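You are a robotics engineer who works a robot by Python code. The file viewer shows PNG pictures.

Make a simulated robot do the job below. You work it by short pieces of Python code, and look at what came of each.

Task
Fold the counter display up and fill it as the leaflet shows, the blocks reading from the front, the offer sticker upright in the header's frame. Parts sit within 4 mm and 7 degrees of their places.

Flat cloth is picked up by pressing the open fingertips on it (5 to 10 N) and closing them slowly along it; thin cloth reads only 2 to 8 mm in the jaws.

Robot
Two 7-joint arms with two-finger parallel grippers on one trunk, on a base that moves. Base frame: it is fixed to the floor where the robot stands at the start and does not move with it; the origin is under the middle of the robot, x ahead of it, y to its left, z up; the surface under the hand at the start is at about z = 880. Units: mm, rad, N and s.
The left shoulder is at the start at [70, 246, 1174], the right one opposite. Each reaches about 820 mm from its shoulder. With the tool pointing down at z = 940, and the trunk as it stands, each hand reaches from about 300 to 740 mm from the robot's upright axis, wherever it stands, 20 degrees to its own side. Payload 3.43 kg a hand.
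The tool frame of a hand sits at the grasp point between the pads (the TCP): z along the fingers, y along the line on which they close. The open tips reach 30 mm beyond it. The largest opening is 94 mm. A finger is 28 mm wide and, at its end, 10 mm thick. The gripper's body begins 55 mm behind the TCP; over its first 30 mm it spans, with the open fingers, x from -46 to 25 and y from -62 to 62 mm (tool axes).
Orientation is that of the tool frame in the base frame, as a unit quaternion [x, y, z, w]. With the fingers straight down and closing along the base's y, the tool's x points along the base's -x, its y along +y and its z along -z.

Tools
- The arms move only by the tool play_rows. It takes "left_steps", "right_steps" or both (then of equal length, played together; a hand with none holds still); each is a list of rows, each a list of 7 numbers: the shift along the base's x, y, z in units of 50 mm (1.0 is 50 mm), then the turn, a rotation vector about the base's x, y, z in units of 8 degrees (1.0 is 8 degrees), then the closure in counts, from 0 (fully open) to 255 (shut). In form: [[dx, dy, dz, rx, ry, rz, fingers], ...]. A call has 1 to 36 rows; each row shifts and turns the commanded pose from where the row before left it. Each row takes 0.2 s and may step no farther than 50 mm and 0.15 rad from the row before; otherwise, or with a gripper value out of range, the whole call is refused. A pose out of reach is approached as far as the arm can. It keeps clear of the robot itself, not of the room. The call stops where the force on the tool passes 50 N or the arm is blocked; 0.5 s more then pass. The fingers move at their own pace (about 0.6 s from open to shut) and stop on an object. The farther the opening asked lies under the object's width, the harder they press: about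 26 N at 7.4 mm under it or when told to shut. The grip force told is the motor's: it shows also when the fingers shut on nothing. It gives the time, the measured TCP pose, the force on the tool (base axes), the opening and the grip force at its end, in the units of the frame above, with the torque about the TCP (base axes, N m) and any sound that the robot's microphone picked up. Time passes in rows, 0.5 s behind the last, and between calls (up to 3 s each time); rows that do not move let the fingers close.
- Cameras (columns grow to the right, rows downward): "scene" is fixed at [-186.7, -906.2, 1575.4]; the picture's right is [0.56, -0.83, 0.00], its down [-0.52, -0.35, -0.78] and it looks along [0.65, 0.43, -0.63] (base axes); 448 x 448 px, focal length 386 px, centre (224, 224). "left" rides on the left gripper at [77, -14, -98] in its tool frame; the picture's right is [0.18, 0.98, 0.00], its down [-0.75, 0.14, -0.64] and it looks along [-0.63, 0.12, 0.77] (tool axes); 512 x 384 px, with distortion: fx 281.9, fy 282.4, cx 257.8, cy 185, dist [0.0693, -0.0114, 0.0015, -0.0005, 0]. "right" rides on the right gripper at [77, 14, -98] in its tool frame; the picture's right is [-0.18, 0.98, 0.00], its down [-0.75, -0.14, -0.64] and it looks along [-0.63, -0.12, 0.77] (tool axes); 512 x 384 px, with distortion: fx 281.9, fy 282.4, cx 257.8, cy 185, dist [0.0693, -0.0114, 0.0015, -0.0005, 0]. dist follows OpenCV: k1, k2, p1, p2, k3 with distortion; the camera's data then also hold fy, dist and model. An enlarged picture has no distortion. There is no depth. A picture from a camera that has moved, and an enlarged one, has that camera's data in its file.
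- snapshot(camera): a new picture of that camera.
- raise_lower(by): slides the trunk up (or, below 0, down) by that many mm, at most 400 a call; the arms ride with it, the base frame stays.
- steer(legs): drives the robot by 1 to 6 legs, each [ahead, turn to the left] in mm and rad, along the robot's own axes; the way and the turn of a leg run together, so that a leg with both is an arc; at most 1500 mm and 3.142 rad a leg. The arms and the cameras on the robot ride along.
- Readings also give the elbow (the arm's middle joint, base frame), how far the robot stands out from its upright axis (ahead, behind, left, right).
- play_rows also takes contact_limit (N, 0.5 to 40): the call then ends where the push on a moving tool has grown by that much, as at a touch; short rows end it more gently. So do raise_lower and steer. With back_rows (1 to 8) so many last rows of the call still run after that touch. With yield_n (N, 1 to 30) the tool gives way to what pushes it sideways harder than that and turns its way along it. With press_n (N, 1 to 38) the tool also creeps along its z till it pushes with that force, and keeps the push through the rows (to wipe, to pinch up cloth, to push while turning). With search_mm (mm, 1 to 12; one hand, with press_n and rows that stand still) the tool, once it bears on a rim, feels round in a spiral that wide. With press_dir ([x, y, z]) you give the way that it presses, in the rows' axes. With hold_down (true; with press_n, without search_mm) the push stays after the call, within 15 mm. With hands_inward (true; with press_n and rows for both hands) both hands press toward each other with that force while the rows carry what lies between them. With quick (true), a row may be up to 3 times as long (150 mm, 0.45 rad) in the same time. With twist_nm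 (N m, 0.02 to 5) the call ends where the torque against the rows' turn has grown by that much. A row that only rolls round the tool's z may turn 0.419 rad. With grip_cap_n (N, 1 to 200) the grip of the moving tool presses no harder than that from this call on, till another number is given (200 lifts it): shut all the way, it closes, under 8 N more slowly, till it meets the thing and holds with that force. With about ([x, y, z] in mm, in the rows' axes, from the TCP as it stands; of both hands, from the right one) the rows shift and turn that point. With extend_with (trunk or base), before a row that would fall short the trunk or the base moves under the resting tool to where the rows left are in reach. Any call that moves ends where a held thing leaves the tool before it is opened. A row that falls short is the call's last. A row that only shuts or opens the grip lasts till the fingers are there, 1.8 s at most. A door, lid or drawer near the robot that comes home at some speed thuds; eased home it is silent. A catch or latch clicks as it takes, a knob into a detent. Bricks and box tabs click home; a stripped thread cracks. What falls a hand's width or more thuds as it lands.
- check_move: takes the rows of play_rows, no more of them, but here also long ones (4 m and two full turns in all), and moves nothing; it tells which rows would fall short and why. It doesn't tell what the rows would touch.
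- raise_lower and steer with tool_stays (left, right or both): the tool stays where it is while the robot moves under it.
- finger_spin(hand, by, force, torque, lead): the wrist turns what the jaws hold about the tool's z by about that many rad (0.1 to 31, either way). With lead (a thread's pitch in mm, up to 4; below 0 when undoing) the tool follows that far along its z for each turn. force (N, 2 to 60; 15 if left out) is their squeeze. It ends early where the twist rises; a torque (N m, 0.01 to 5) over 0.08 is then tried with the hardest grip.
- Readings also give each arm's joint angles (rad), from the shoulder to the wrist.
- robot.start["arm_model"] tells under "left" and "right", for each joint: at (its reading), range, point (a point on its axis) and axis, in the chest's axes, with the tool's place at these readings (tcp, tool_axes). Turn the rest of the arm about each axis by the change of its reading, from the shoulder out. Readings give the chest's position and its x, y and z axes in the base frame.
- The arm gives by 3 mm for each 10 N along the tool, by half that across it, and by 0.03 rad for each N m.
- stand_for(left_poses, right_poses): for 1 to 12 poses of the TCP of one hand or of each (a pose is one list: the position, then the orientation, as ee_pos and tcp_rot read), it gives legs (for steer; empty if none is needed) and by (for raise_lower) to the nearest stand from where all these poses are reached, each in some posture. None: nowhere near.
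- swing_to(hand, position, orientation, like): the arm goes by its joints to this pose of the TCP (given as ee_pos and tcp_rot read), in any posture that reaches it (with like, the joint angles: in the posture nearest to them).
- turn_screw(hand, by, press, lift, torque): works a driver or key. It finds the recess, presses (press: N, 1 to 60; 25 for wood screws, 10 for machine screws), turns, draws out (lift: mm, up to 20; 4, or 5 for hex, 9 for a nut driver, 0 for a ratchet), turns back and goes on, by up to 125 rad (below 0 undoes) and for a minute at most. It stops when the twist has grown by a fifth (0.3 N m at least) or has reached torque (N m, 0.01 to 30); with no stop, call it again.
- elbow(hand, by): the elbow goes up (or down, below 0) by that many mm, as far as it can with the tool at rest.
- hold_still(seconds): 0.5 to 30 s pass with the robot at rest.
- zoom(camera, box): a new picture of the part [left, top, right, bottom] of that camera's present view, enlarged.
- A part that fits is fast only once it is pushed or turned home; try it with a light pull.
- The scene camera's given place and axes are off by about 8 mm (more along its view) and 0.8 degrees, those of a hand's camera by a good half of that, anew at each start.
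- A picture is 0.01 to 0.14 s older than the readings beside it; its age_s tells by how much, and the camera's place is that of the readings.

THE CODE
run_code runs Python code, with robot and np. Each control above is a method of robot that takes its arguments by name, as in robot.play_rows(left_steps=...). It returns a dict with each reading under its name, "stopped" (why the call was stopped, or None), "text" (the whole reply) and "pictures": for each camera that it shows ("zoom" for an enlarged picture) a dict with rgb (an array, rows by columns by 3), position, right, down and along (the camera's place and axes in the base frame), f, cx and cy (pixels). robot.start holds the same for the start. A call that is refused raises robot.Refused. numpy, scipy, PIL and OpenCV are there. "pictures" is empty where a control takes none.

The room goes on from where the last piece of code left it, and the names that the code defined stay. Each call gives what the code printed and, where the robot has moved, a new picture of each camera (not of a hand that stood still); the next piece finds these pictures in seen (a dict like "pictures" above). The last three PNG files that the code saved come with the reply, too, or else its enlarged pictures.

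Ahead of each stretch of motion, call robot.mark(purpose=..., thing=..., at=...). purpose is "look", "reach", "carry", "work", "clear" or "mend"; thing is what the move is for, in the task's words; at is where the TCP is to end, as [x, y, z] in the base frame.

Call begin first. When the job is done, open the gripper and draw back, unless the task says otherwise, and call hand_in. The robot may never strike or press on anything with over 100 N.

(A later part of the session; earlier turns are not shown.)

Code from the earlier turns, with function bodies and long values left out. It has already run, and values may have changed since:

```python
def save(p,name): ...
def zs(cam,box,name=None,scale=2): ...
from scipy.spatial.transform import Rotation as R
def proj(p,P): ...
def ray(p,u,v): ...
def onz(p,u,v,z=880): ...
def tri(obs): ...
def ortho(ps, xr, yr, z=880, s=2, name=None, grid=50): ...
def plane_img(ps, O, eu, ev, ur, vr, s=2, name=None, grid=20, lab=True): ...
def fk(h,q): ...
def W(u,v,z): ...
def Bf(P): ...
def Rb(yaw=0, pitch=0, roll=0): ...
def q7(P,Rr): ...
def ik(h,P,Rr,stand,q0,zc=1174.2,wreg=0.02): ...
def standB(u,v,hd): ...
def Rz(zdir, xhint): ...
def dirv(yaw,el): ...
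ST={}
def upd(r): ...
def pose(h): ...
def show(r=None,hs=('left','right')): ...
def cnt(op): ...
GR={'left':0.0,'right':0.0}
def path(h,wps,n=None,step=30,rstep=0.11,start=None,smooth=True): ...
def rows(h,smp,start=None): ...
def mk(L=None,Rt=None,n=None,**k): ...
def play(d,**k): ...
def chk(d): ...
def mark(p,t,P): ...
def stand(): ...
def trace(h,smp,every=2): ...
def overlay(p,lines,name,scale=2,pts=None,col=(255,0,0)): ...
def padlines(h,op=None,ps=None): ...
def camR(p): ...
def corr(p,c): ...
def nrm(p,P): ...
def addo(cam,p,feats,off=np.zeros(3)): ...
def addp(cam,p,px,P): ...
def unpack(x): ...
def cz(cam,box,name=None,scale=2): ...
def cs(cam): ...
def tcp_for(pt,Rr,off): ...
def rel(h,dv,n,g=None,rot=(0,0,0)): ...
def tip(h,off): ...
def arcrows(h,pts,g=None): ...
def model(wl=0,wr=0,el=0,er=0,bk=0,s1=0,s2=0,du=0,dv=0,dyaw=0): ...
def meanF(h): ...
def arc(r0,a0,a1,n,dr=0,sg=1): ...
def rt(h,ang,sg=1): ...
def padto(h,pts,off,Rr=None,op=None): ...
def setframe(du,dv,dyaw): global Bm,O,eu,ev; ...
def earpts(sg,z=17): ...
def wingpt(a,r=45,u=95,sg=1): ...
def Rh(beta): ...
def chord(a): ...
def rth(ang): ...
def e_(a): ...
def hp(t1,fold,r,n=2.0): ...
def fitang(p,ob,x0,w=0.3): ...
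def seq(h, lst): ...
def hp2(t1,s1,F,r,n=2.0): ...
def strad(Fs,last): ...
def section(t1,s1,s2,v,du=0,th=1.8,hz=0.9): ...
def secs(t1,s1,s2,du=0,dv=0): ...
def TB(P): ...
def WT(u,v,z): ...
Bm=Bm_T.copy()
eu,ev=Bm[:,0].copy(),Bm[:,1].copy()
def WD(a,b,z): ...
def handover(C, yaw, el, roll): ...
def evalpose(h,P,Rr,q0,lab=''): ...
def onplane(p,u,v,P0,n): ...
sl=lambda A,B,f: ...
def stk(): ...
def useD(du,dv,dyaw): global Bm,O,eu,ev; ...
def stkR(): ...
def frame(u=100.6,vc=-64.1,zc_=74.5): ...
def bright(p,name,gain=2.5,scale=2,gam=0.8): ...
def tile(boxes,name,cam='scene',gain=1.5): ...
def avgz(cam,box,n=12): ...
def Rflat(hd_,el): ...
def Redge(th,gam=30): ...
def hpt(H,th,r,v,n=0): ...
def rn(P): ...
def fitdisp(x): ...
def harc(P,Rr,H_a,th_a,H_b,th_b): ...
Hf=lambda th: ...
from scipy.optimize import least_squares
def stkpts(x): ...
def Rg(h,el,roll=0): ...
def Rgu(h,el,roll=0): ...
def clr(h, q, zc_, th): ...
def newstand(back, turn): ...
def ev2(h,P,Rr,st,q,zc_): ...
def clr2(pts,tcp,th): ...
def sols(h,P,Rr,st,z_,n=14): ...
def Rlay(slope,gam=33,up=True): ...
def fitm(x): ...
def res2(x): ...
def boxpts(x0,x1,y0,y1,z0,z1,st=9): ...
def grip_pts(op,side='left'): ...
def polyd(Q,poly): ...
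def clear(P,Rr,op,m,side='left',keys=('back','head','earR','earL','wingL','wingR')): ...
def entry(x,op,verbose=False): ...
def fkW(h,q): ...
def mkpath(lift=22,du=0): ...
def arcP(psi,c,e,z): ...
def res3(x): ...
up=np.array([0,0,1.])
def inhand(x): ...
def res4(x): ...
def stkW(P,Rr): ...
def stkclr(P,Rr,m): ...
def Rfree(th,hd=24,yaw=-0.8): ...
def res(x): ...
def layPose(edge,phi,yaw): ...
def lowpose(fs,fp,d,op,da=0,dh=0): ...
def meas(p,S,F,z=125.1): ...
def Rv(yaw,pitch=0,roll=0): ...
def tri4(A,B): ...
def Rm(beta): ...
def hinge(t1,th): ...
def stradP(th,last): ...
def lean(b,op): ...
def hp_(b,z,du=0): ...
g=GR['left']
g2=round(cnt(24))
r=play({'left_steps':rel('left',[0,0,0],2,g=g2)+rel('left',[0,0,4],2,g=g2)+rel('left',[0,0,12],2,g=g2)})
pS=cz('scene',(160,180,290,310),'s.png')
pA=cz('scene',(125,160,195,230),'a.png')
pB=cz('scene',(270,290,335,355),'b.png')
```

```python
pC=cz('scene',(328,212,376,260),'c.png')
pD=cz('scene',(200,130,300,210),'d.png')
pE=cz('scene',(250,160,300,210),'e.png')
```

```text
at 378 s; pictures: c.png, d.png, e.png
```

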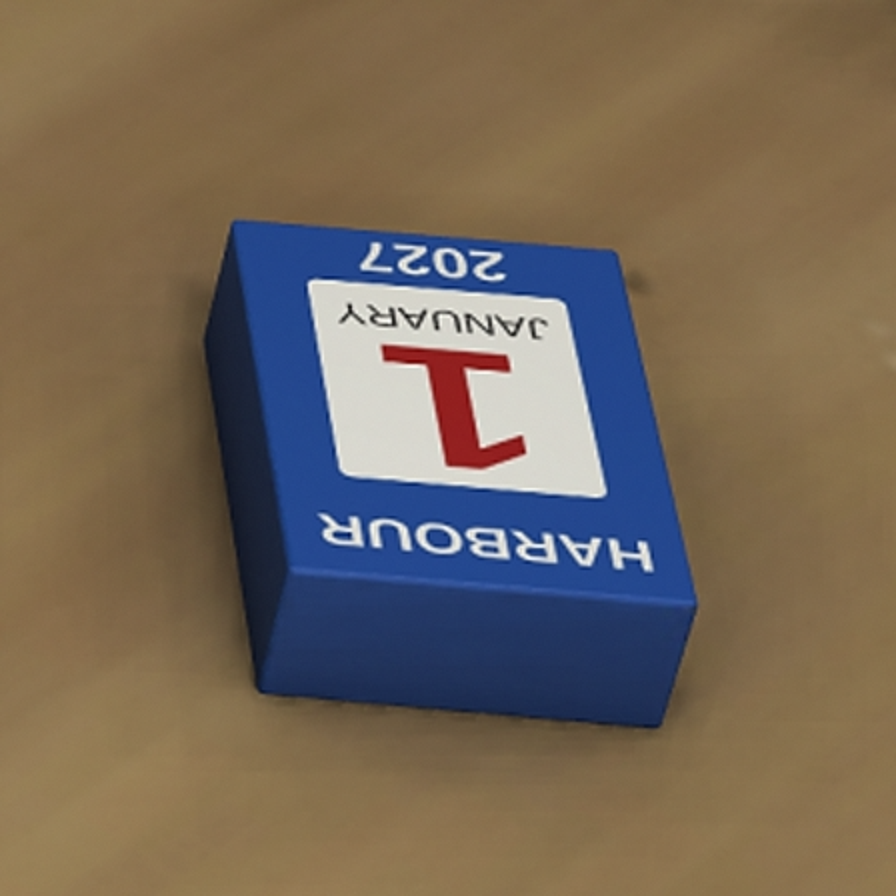

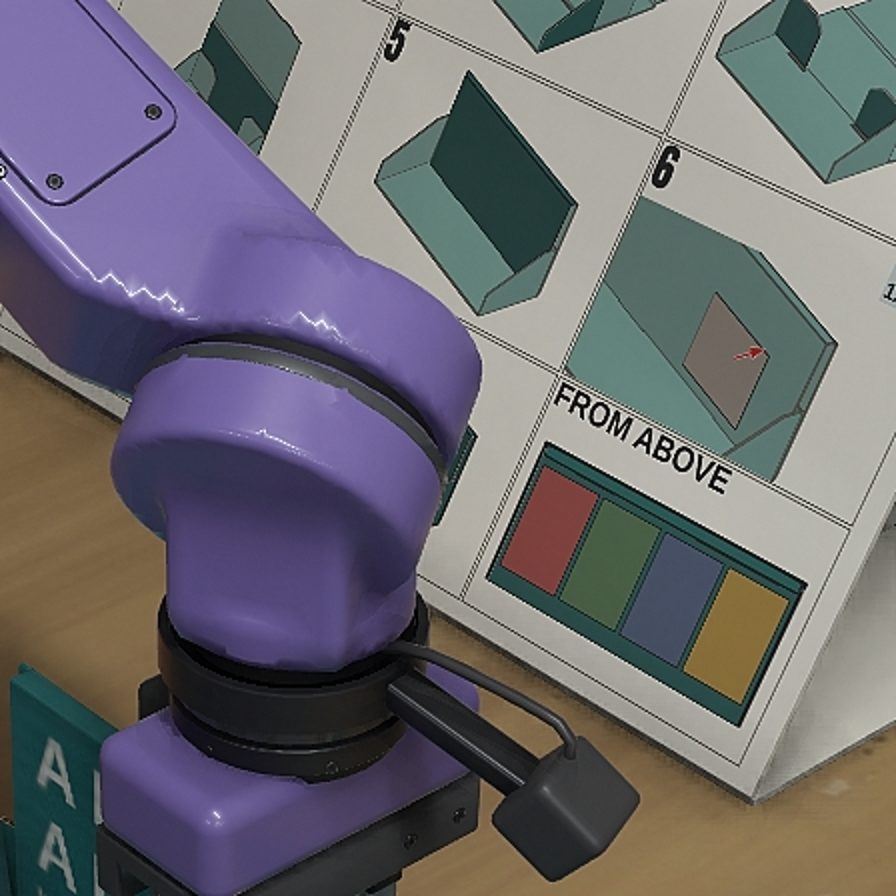

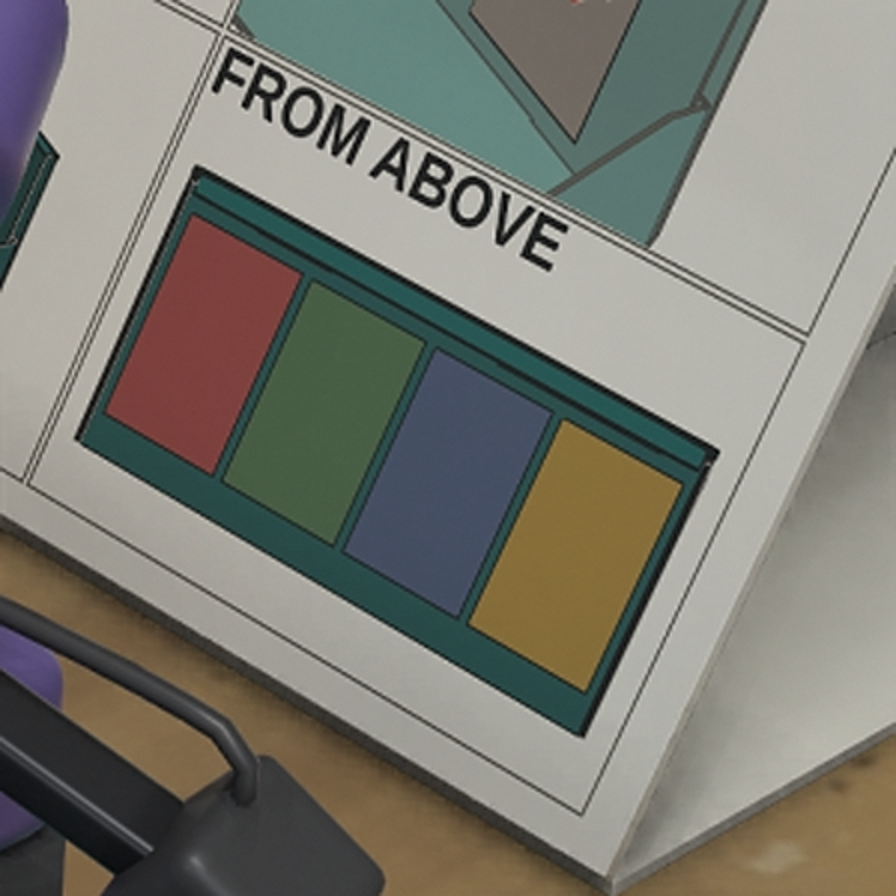

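```python
import cv2
Hm=cv2.getPerspectiveTransform(np.float32([(197,166),(720,452),(584,738),(75,438)]),np.float32([(109.15,125.8),(109.15,-125.8),(0,-125.35),(0,125.35)]))
for nm,q in dict(red=[(195,213),(304,274),(213,475),(105,412)],green=[(313,280),(426,343),(335,545),(222,480)],blue=[(435,348),(553,414),(460,617),(344,550)],yellow=[(562,419),(684,486),(587,694),(468,623)],hdr=[(192,196),(700,471)]).items():
    Q=cv2.perspectiveTransform(np.float32([q]),Hm)[0]; print(nm,np.round(Q,1).tolist(),np.round(Q.mean(0),1))
def blk(x,dims):
    c=np.array([x[0],x[1],0]); Q=R.from_euler('z',x[2],degrees=True); L_,W_,H_=dims; z0=x[3] if len(x)>3 else -0.6
    return {n+t:W(*(c+Q.apply([su*L_/2,sv*W_/2,0])+[0,0,z0+(H_ if t=='t' else 0)])) for n,su,sv in(('TL',1,1),('TR',1,-1),('BR',-1,-1),('BL',-1,1)) for t in 'tb'}
OB=dict(yellow=(pA,dict(TLt=(262,182),TRt=(446,231),BRt=(271,388),BLt=(80,336),BLb=(94,413),BRb=(281,465),TRb=(453,308)),(110,398,22)),
 red=(pA,dict(TLt=(577,359),TRt=(788,396),BRt=(660,580),BLt=(438,539),BLb=(446,617),BRb=(665,659),TRb=(792,475)),(125,270,30)),
 green=(pB,dict(TLt=(406,177),TRt=(720,350),BRt=(470,695),BLt=(144,499),BLb=(130,592),BRb=(449,787),TRb=(698,445)),(66,-277,12)),
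 blue=(pC,dict(BRt=(232,220),BLt=(618,252),TLt=(697,604),TRt=(289,569),TRb=(259,692),TLb=(661,727),BRb=(204,337)),(390,-180,-150)))
BK={}
for nm,(p,o,x0) in OB.items():
    def rs(x):
        b=blk(x[:3],x[3:]); return np.concatenate([np.cross(b[k]-p['position'],ray(p,a[0]/2,a[1]/2)) for k,a in o.items()])
    f=least_squares(rs,list(x0)+[80,56,25]); BK[nm]=f.x; print(nm,np.round(f.x,1),np.round(np.abs(f.fun).max(),1))
ob=[(pS,'floor',0,80,457),(pS,'floor',3,505,842),(pS,'floor',2,737,687),(pS,'back',2,768,431),(pS,'back',1,293,97),(pS,'head',3,746,433),(pS,'wingR',3,756,576),(pS,'wingL',1,69,398),(pS,'wingL',3,279,215),(pS,'wingR',1,508,793)]
def fitm2(x): return model(x[3],x[4],90,90,x[5],90,180-x[5],x[0],x[1],x[2])
def res(x):
    m=fitm2(x); r=[]
    for p,k,i,u,v in ob: r+=list(np.cross(m[k][i]-p['position'],ray(p,u/2,v/2)))
    return r
f=least_squares(res,[6,0,0,85,85,90]); XD2=f.x; print(np.round(f.x,1),np.round(np.abs(f.fun).max(),1))
```

```text
red [[93.80000305175781, 117.9000015258789], [93.5, 62.70000076293945], [14.0, 62.400001525878906], [13.899999618530273, 117.80000305175781]] [53.8 90.2]
green [[93.19999694824219, 58.0], [93.0999984741211, 2.5], [14.300000190734863, 1.7000000476837158], [14.0, 57.900001525878906]] [53.7 30. ]
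blue [[93.0999984741211, -1.7999999523162842], [92.80000305175781, -58.099998474121094], [14.600000381469727, -58.70000076293945], [14.399999618530273, -2.700000047683716]] [ 53.7 -30.3]
yellow [[92.80000305175781, -62.400001525878906], [93.0, -118.5999984741211], [13.800000190734863, -118.9000015258789], [14.199999809265137, -62.79999923706055]] [ 53.4 -90.7]
hdr [[98.69999694824219, 122.30000305175781], [100.0999984741211, -121.80000305175781]] [99.4  0.2]
yellow [101.3 410.8  25.3  79.   55.3  22.9] 0.3
red [123.5 288.   32.6  79.4  55.5  22.7] 0.3
green [  72.9 -268.9   11.9   79.    55.5   23.3] 0.2
blue [ 394.9 -166.3 -137.5   79.2   55.6   22.9] 0.2
[ 5.4 -1.7  0.3 83.8 83.5 88.7] 0.9
at 378 s; pictures: none, as the robot has not moved
```

```python
BW={k:(W(v[0],v[1],0),v[2]+np.degrees(np.arctan2(eu[1],eu[0]))) for k,v in BK.items()}
o_=TB(W(5.4,-1.7,0)); useD(o_[0],o_[1],-0.7); print(o_)
def bpose(nm): return Bf(BW[nm][0]),BW[nm][1]-np.degrees(np.arctan2(eu[1],eu[0]))
for k in BW: print(k,np.round(bpose(k)[0],1),round(bpose(k)[1],1))
m=model(83.8,83.5,90,90,88.7,90,91.3)
Pn,Rn=pose('left'); Pr,Rr0=pose('right'); print(np.round(Bf(Pn),1),np.round(Bf(Pr),1))
RLw,RRw=Rm(0),Rh(0)
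wL=[(Pn+up*50,Rn,24),(W(104,8,166),RLw,24),(W(92,80,172),RLw,8),(W(80,148,140),RLw,0),(W(78,153,95),RLw,0),(W(78,151,77),RLw,0)]
wR=[(W(-30,-150,135),sl(Rr0,RRw,0.3),15),(W(45,-168,135),sl(Rr0,RRw,0.85),0),(W(76,-156,98),RRw,0),(W(78,-151,77),RRw,0)]
n=max(len(path('left',wL,step=24)),len(path('right',wR)))
sL=path('left',wL,n=n); sR=path('right',wR,n=n)
for (P,Rr,g_),(P2,R2,g2) in zip(sL,sR): print(np.round(Bf(P)),[(float(a),b) for a,b in clear(P,Rr,94*(1-g_/255),m).values()],np.round(Bf(P2)),[(float(a),b) for a,b in clear(P2,R2,94*(1-g2/255),m,'right').values()])
d={'left_steps':rows('left',sL),'right_steps':rows('right',sR)}; c=chk(d)
```

```text
[17.76950846 -5.39398408  0.        ]
yellow [ 98. 412.   0.] 25.0
red [119.6 289.1   0. ] 32.3
green [  66.1 -267.6    0. ] 11.6
blue [ 388.7 -166.6    0. ] -137.8
[104.6   1.8  68.1] [ -68.4 -125.   112.2]
[105.   2.  92.] [(4.5, 'back'), (25.3, 'back')] [ -58. -133.  121.] [(68.2, 'wingR'), (87.0, 'floor')]
[105.   2. 116.] [(4.7, 'back'), (49.1, 'head')] [ -48. -140.  129.] [(72.4, 'wingR'), (101.4, 'floor')]
[104.   3. 144.] [(4.7, 'back'), (77.4, 'head')] [ -37. -147.  134.] [(75.5, 'wingR'), (113.6, 'floor')]
[104.   7. 165.] [(14.7, 'back'), (98.6, 'head')] [ -27. -152.  135.] [(74.7, 'wingR'), (122.3, 'floor')]
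[102.  21. 169.] [(17.3, 'back'), (102.2, 'head')] [ -16. -156.  135.] [(72.7, 'wingR'), (130.0, 'floor')]
[ 97.  48. 171.] [(19.3, 'head'), (104.3, 'head')] [  -6. -161.  135.] [(70.7, 'wingR'), (134.4, 'head')]
[ 93.  76. 172.] [(20.2, 'head'), (105.2, 'head')] [   5. -166.  135.] [(68.7, 'wingR'), (121.6, 'head')]
[ 88. 101. 169.] [(17.2, 'head'), (102.1, 'head')] [  16. -169.  135.] [(65.9, 'wingR'), (108.4, 'head')]
[ 84. 127. 159.] [(10.2, 'head'), (92.2, 'head')] [  27. -170.  135.] [(61.1, 'wingR'), (96.3, 'head')]
[ 81. 145. 145.] [(14.4, 'head'), (78.3, 'head')] [  40. -169.  135.] [(55.8, 'wingR'), (85.8, 'head')]
[ 79. 151. 127.] [(16.5, 'head'), (60.4, 'head')] [  55. -165.  129.] [(41.8, 'head'), (71.1, 'back')]
[ 78. 153. 101.] [(9.6, 'wingL'), (34.4, 'back')] [  74. -157.  104.] [(14.8, 'wingR'), (39.4, 'back')]
[ 78. 151.  77.] [(4.9, 'wingL'), (10.4, 'back')] [  78. -151.   77.] [(4.6, 'wingR'), (10.4, 'back')]
13 rows: every row is in reach
at 378 s; pictures: scene
```

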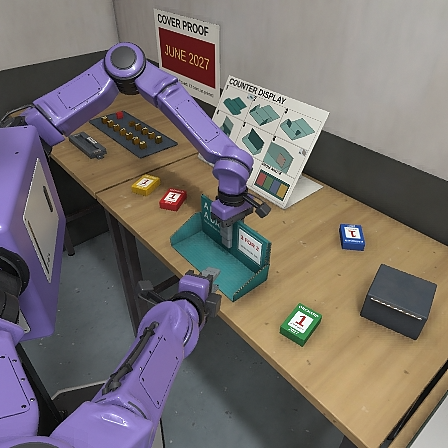

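```python
def fine(s,k=1):
    out=s[:-k]
    for a,b in zip(s[-k-1:-1],s[-k:]): out+=[(a[0]+(b[0]-a[0])*0.65,sl(a[1],b[1],.65),b[2]),b]
    return out
sL[8]=(sL[8][0]+up*5,)+sL[8][1:]
mark('reach','side walls',W(78,151,77))
r=play({'left_steps':rows('left',fine(sL)),'right_steps':rows('right',fine(sR))})
pS=cz('scene',(150,170,300,320),'s.png'); pL=cs('left'); pR=cs('right')
LL=[m[k] for k in('floor','wingL','wingR','head')]
overlay(pL,LL,'l.png'); overlay(pR,LL,'r.png')
```

```text
t 381.2 stopped: None | []
left uvz [ 78.7 151.6  81.1] z [-0.002 -0.009 -1.   ] x [-0.01 -1.    0.01] F [-0.4  0.1  0.6] T [-0.01  0.04 -0.02] op 0.0 g 20.9 q [ 2.37  0.82  0.61  2.13  1.55  1.23 -0.5 ]
right uvz [  77.  -150.3   76.8] z [-0.004  0.001 -1.   ] x [-0.  1.  0.] F [-0.3 -0.2 -0.4] T [0.04 0.04 0.02] op 0.1 g 20.1 q [ 2.28 -0.23  0.3   1.37  0.18 -1.05  1.84]
at 381 s; pictures: scene, right, left, s.png, l.png, r.png
```

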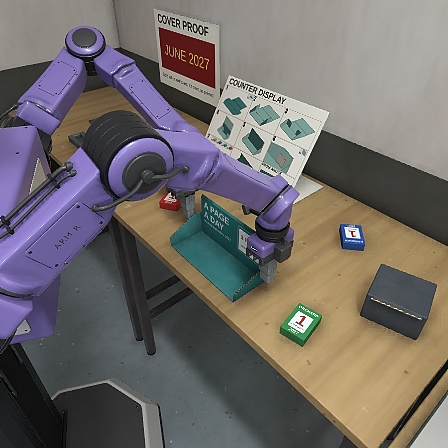

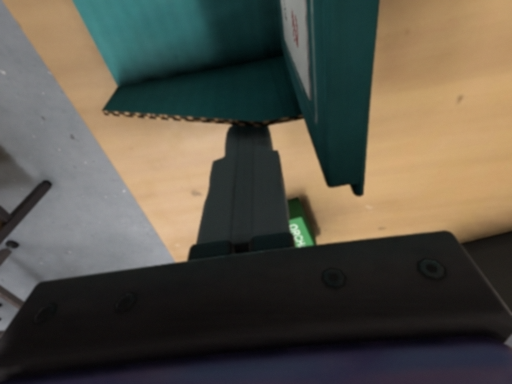

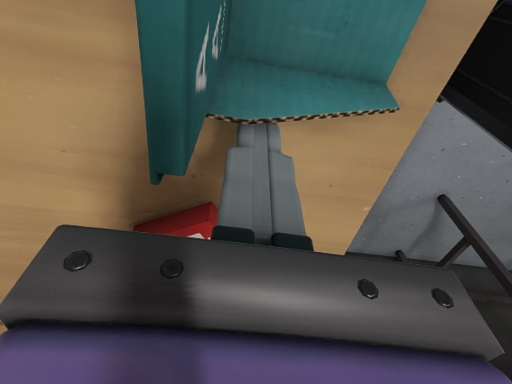

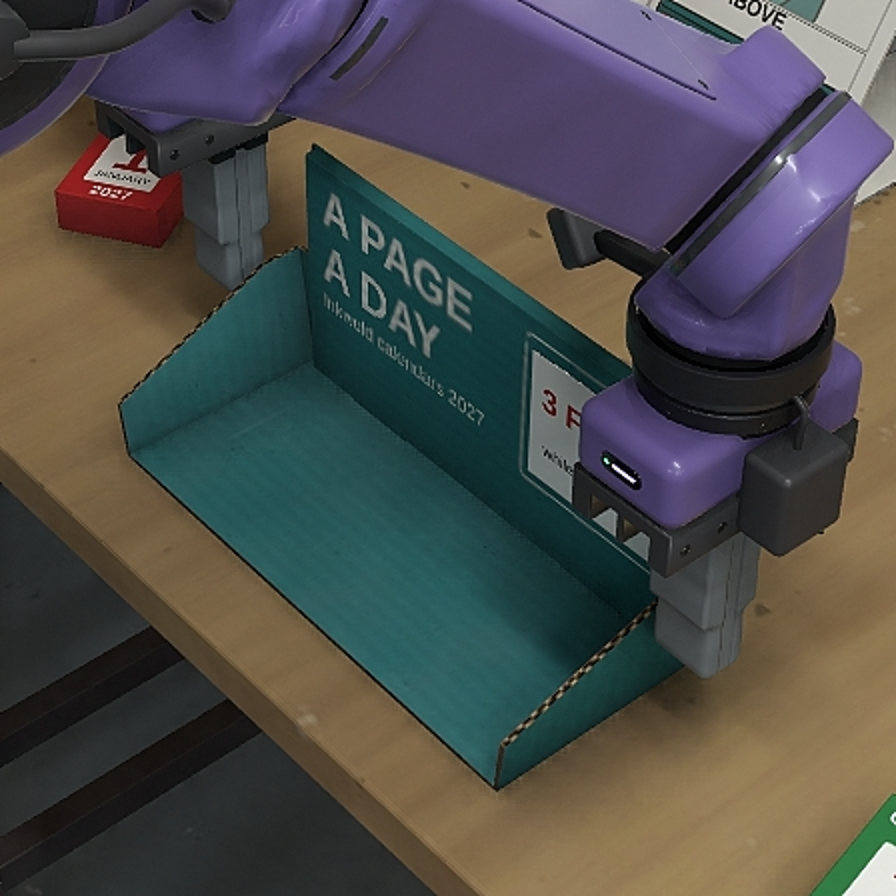

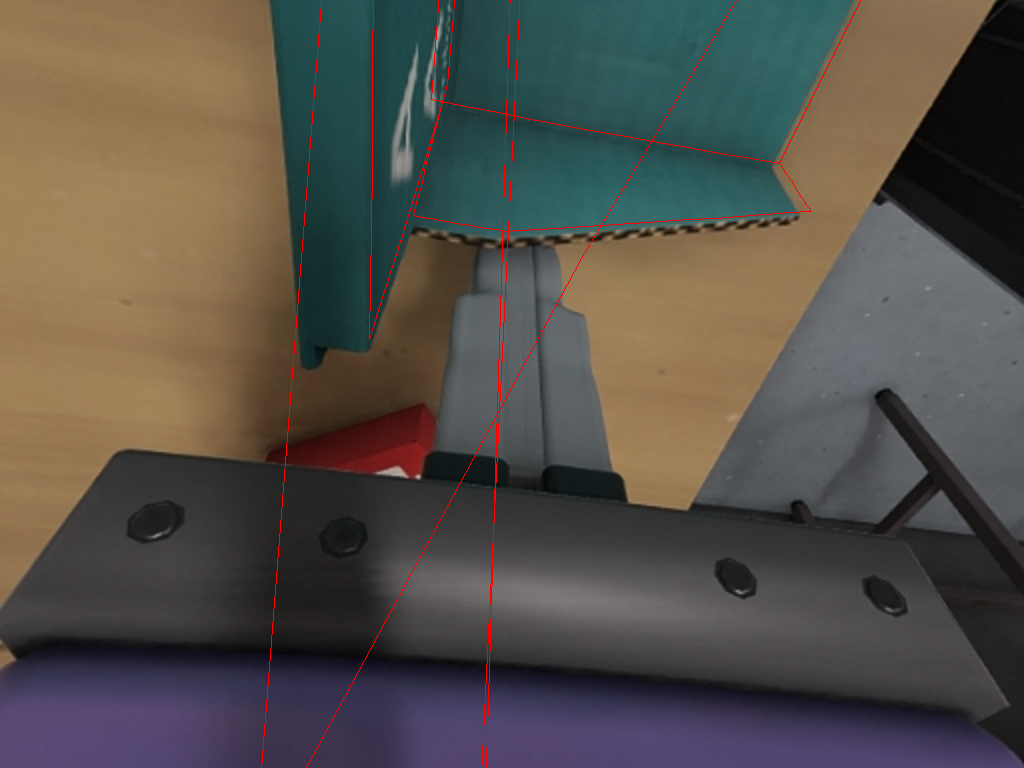

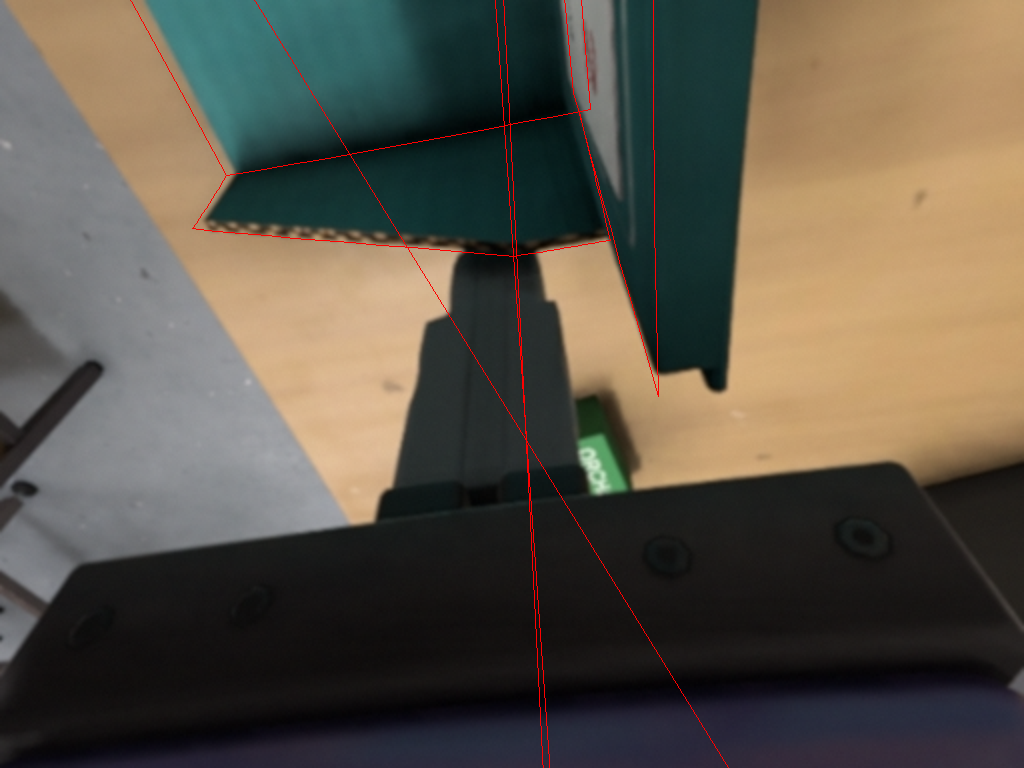

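```python
mark('work','side walls',W(78,138.3,78))
rl_=rel('left',(0,-3,-3),1)+rel('left',(0,-10.2,0),4)+rel('left',(0,0,0),3)
rr_=rel('right',(0.5,2,0),1)+rel('right',(0,10.0,0),4)+rel('right',(0,0,0),3)
r=play({'left_steps':rl_,'right_steps':rr_},contact_limit=7); print([l for l in r['text'].split('\n') if 'heard' in l],meanF('left'),meanF('right'))
m90=model(90,90,90,90,88.7,90,91.3); LL=[m90[k] for k in('floor','wingL','wingR','head')]
pS=cz('scene',(150,170,300,320)); overlay(pS,LL,'s.png'); pL=cz('left',(130,20,430,245)); pR=cz('right',(80,20,380,245))
overlay(pL,LL,'l.png'); overlay(pR,LL,'r.png')
```

```text
t 383.0 stopped: None | ['left_mean force: [0.69, 2.24, -0.16]', 'right_mean force: [-0.45, -2.33, 0.08]']
left uvz [ 78.4 137.6  75.8] z [-0.001 -0.002 -1.   ] x [-0.01 -1.    0.  ] F [ 0.   1.8 -1. ] T [ 0.08 -0.01 -0.01] op 0.0 g 21.0 q [ 2.33  0.77  0.64  2.1   1.57  1.22 -0.48]
right uvz [  78.7 -139.6   77.9] z [-0.002 -0.003 -1.   ] x [-0.01  1.   -0.  ] F [-0.4 -3.7 -0.1] T [-0.09 -0.02  0.03] op 0.1 g 19.4 q [ 2.28 -0.22  0.35  1.37  0.12 -1.05  1.9 ]
[] [ 0.05  2.34 -0.16] [ 0.21 -2.36  0.08]
at 383 s; pictures: scene, right, left, s.png, l.png, r.png
```

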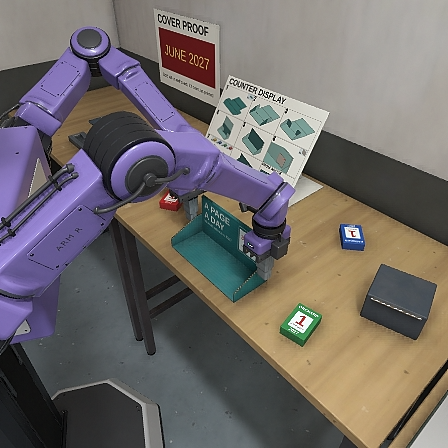

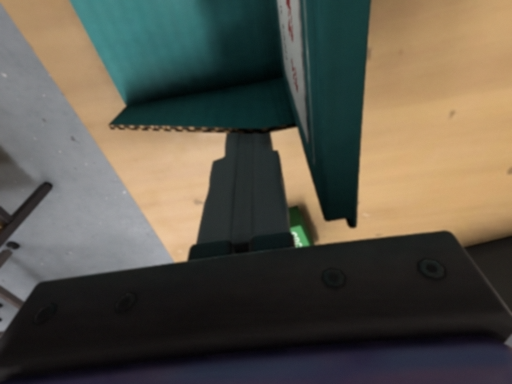

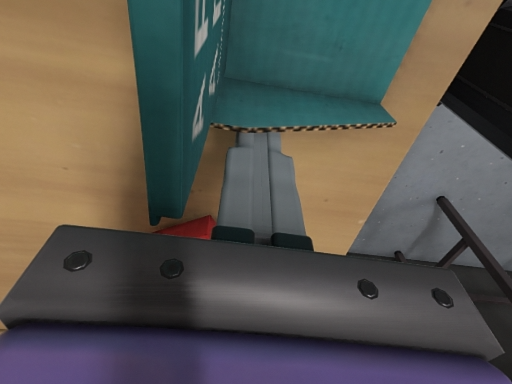

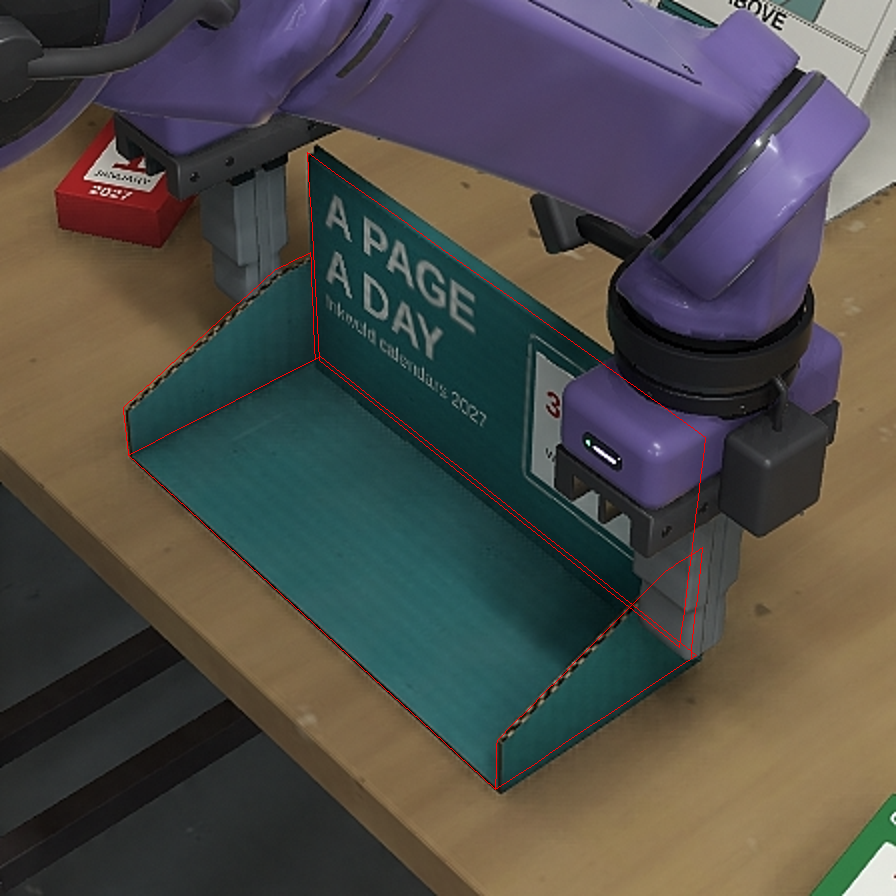

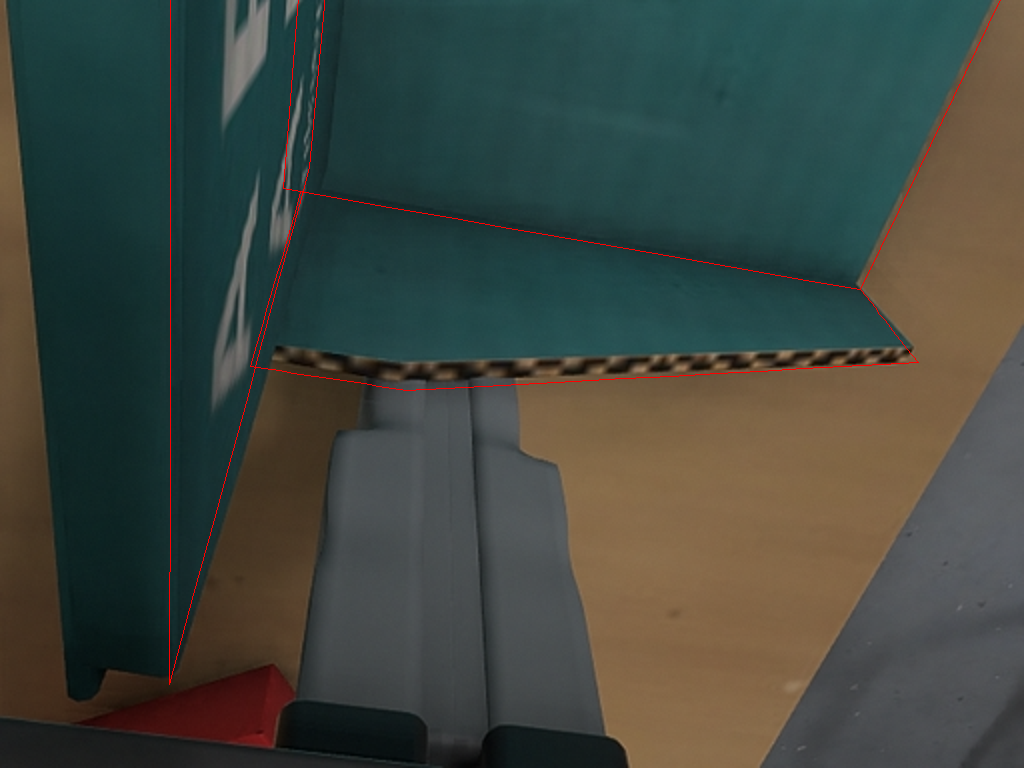

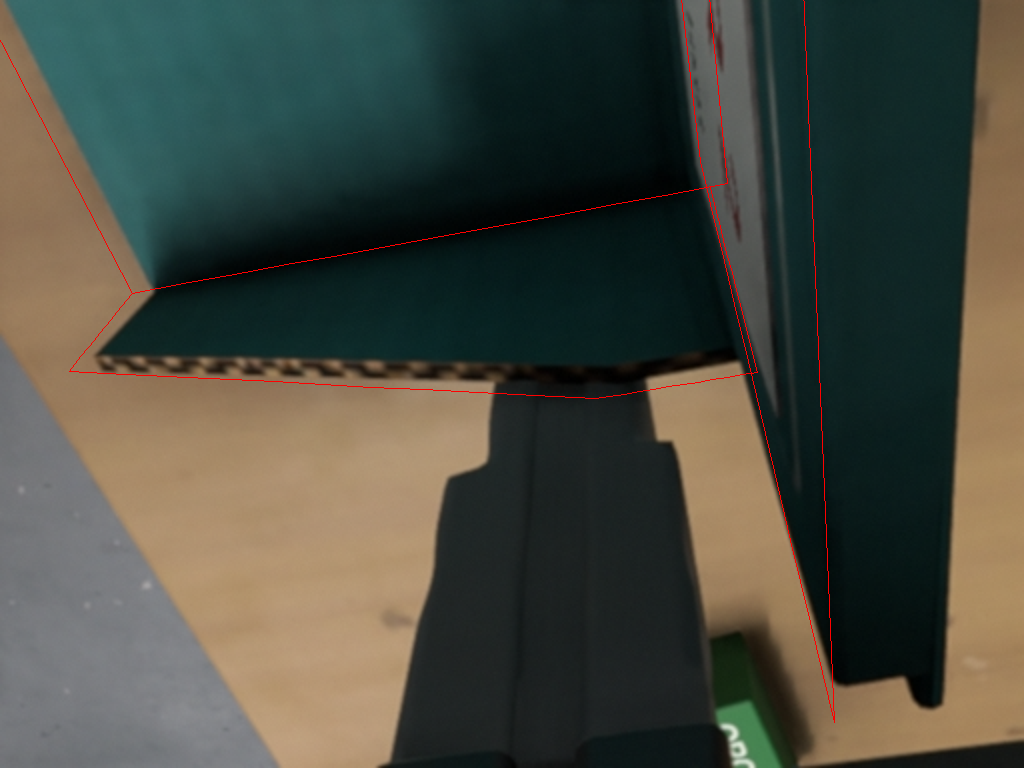

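```python
mark('clear','side walls',W(78,152,78))
r=play({'left_steps':rel('left',(0,8,0),4)+rel('left',(0,6,2),1),'right_steps':rel('right',(0,-8,0),4)+rel('right',(0,-5,2),1)}); print([l for l in r['text'].split('\n') if 'heard' in l])
pS=cz('scene',(150,170,300,320)); overlay(pS,LL,'s.png'); pL=cz('left',(130,20,430,245)); pR=cz('right',(80,20,380,245))
m84=model(84,84,90,90,88.7,90,91.3); L2=LL+[m84['wingL'],m84['wingR']]
overlay(pL,L2,'l.png'); overlay(pR,L2,'r.png')
```

```text
t 384.5 stopped: None | []
left uvz [ 80.6 150.6  79. ] z [-0.002 -0.006 -1.   ] x [-0.01 -1.    0.01] F [ 0.3  1.2 -0.5] T [0.02 0.03 0.02] op 0.0 g 20.7 q [ 2.37  0.81  0.61  2.13  1.55  1.23 -0.5 ]
right uvz [  78.7 -152.3   80.4] z [-0.004  0.001 -1.   ] x [-0.  1.  0.] F [ 0.4 -1.   0. ] T [ 0.   -0.04  0.01] op 0.1 g 19.3 q [ 2.27 -0.19  0.34  1.37  0.11 -1.06  1.87]
[]
at 385 s; pictures: scene, right, left, s.png, l.png, r.png
```

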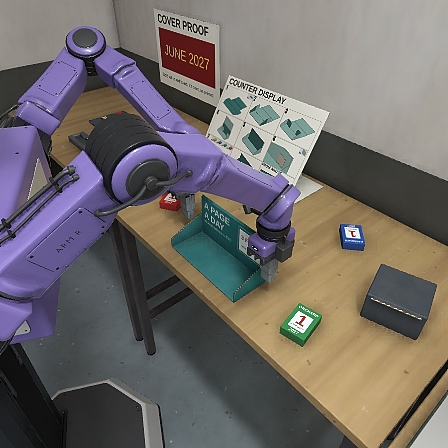

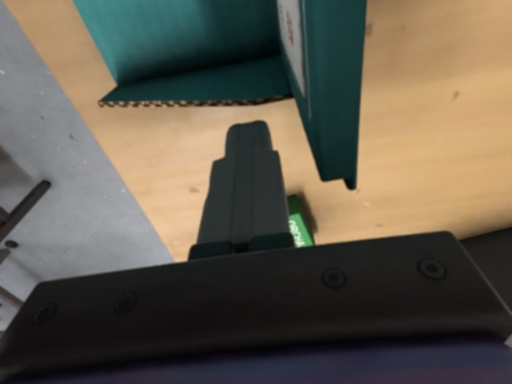

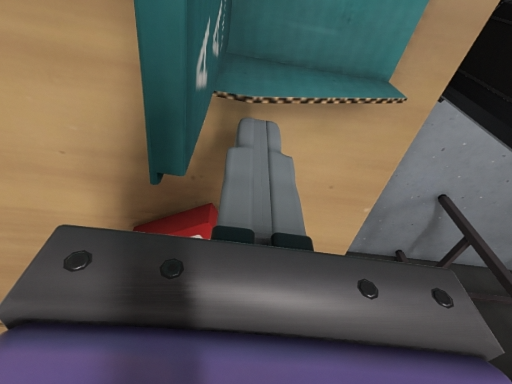

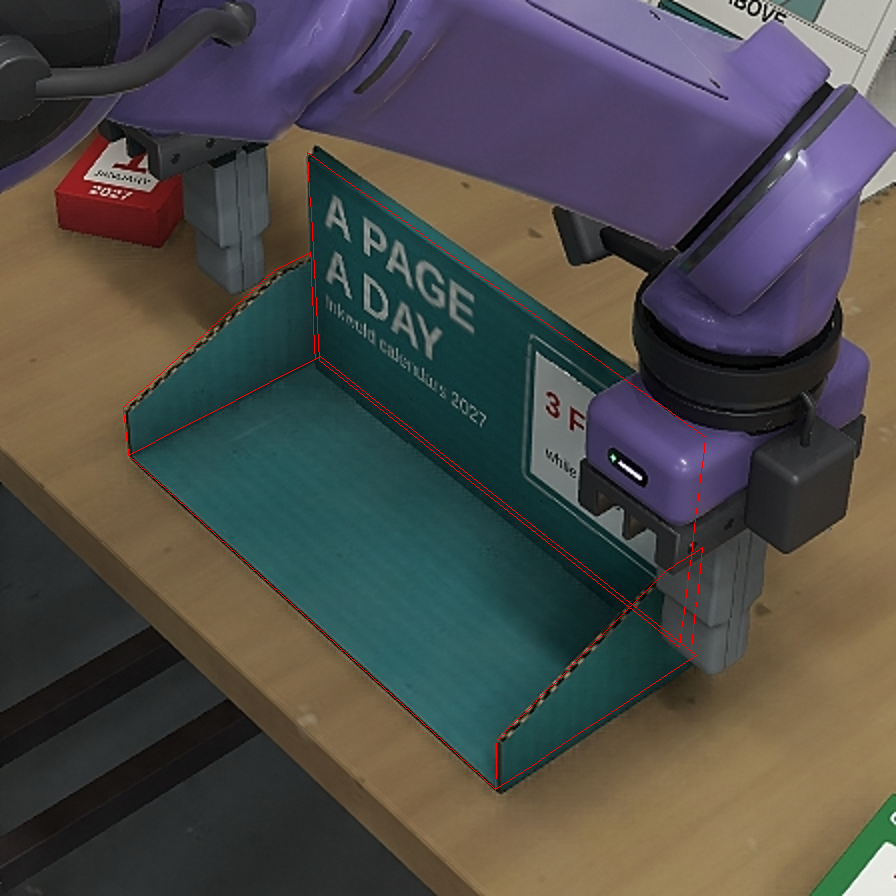

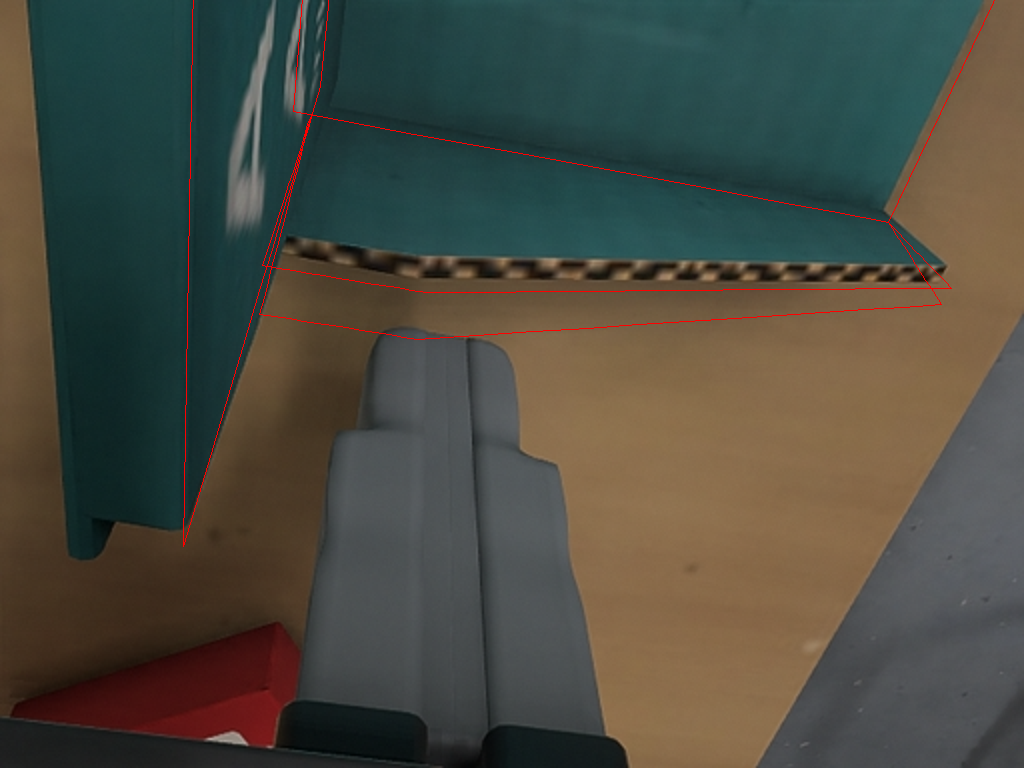

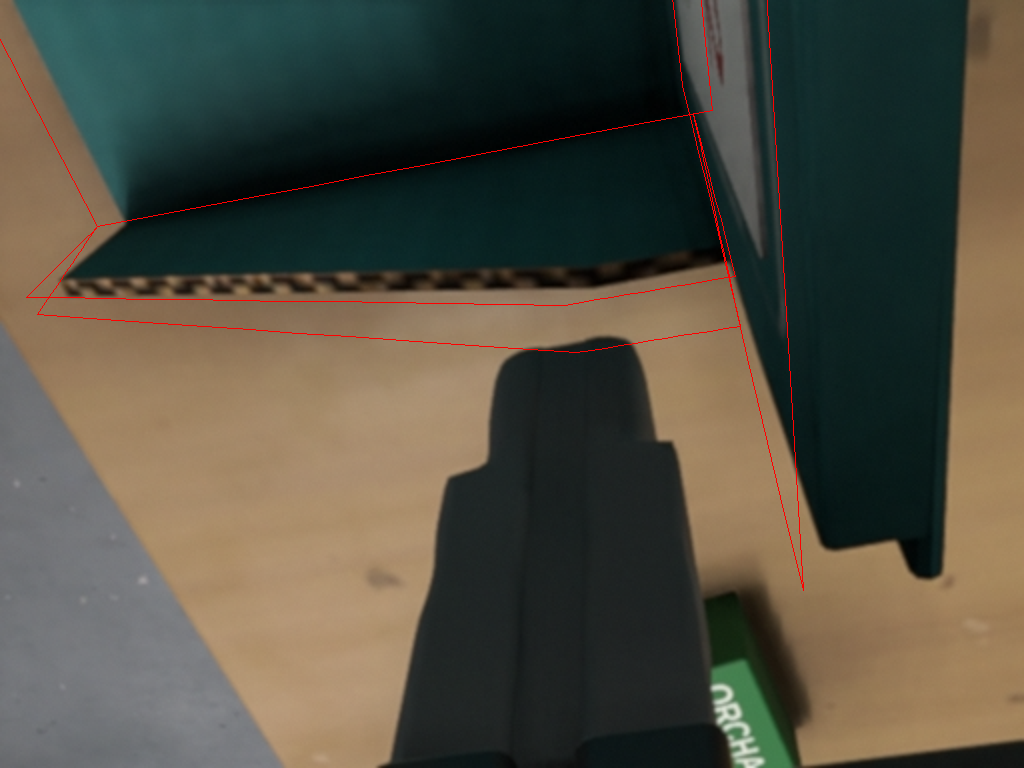

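```python
def Ryaw(Rr,a): return R.from_euler('z',a,degrees=True)*Rr
def pickpose(nm,base,dy=0):
    c,y=bpose(nm); return W(c[0],c[1],36.4),Ryaw(base,y+dy)
PLp,RLp=pickpose('red',Rm(0)); PRp,RRp=pickpose('green',Rh(0))
Pn,Rn=pose('left'); Pr,Rr0=pose('right')
def down(P,Rr,hs,op=94): return [(P+up*h_,Rr,cnt(op)) for h_ in hs]
sL=path('left',[(W(96,215,88),sl(Rn,RLp,0.55),80),(PLp+Bm@[-2,-6,38],RLp,94)],n=7)+down(PLp,RLp,(20,7,1,0))
sR=path('right',[(W(73,-205,88),sl(Rr0,RRp,0.55),80),(PRp+Bm@[0,6,38],RRp,94)],n=7)+down(PRp,RRp,(20,7,1,0))
d={'left_steps':rows('left',sL),'right_steps':rows('right',sR)}; c=chk(d)
if 'every row' in c['text']:
    mark('reach','red and green blocks',PLp); r=play(d)
pL=cs('left'); pR=cs('right')
def bl(nm):
    c,y=bpose(nm); b=blk([c[0],c[1],y],(79.3,55.5,23)); return [[b[k+'t'] for k in('TL','TR','BR','BL','TL')]]
overlay(pL,bl('red'),'l.png'); overlay(pR,bl('green'),'r.png')
```

```text
11 rows: every row is in reach
t 387.1 stopped: None | []
left uvz [118.1 288.6  35.5] z [-0.002  0.007 -1.   ] x [ 0.54 -0.84 -0.01] F [ 1.  -0.2  0.1] T [-0.01  0.02  0.01] op 93.6 g 0.1 q [ 2.66  1.2   0.14  2.14  1.3   1.3  -0.26]
right uvz [  66.8 -267.5   35.7] z [ 0.002 -0.001 -1.   ] x [-0.2   0.98 -0.  ] F [-0.6  0.4 -0.7] T [0.   0.03 0.02] op 94.1 g 0.0 q [ 2.12  0.03  0.27  1.29 -0.04 -1.02  1.52]
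at 387 s; pictures: scene, right, left, l.png, r.png
```

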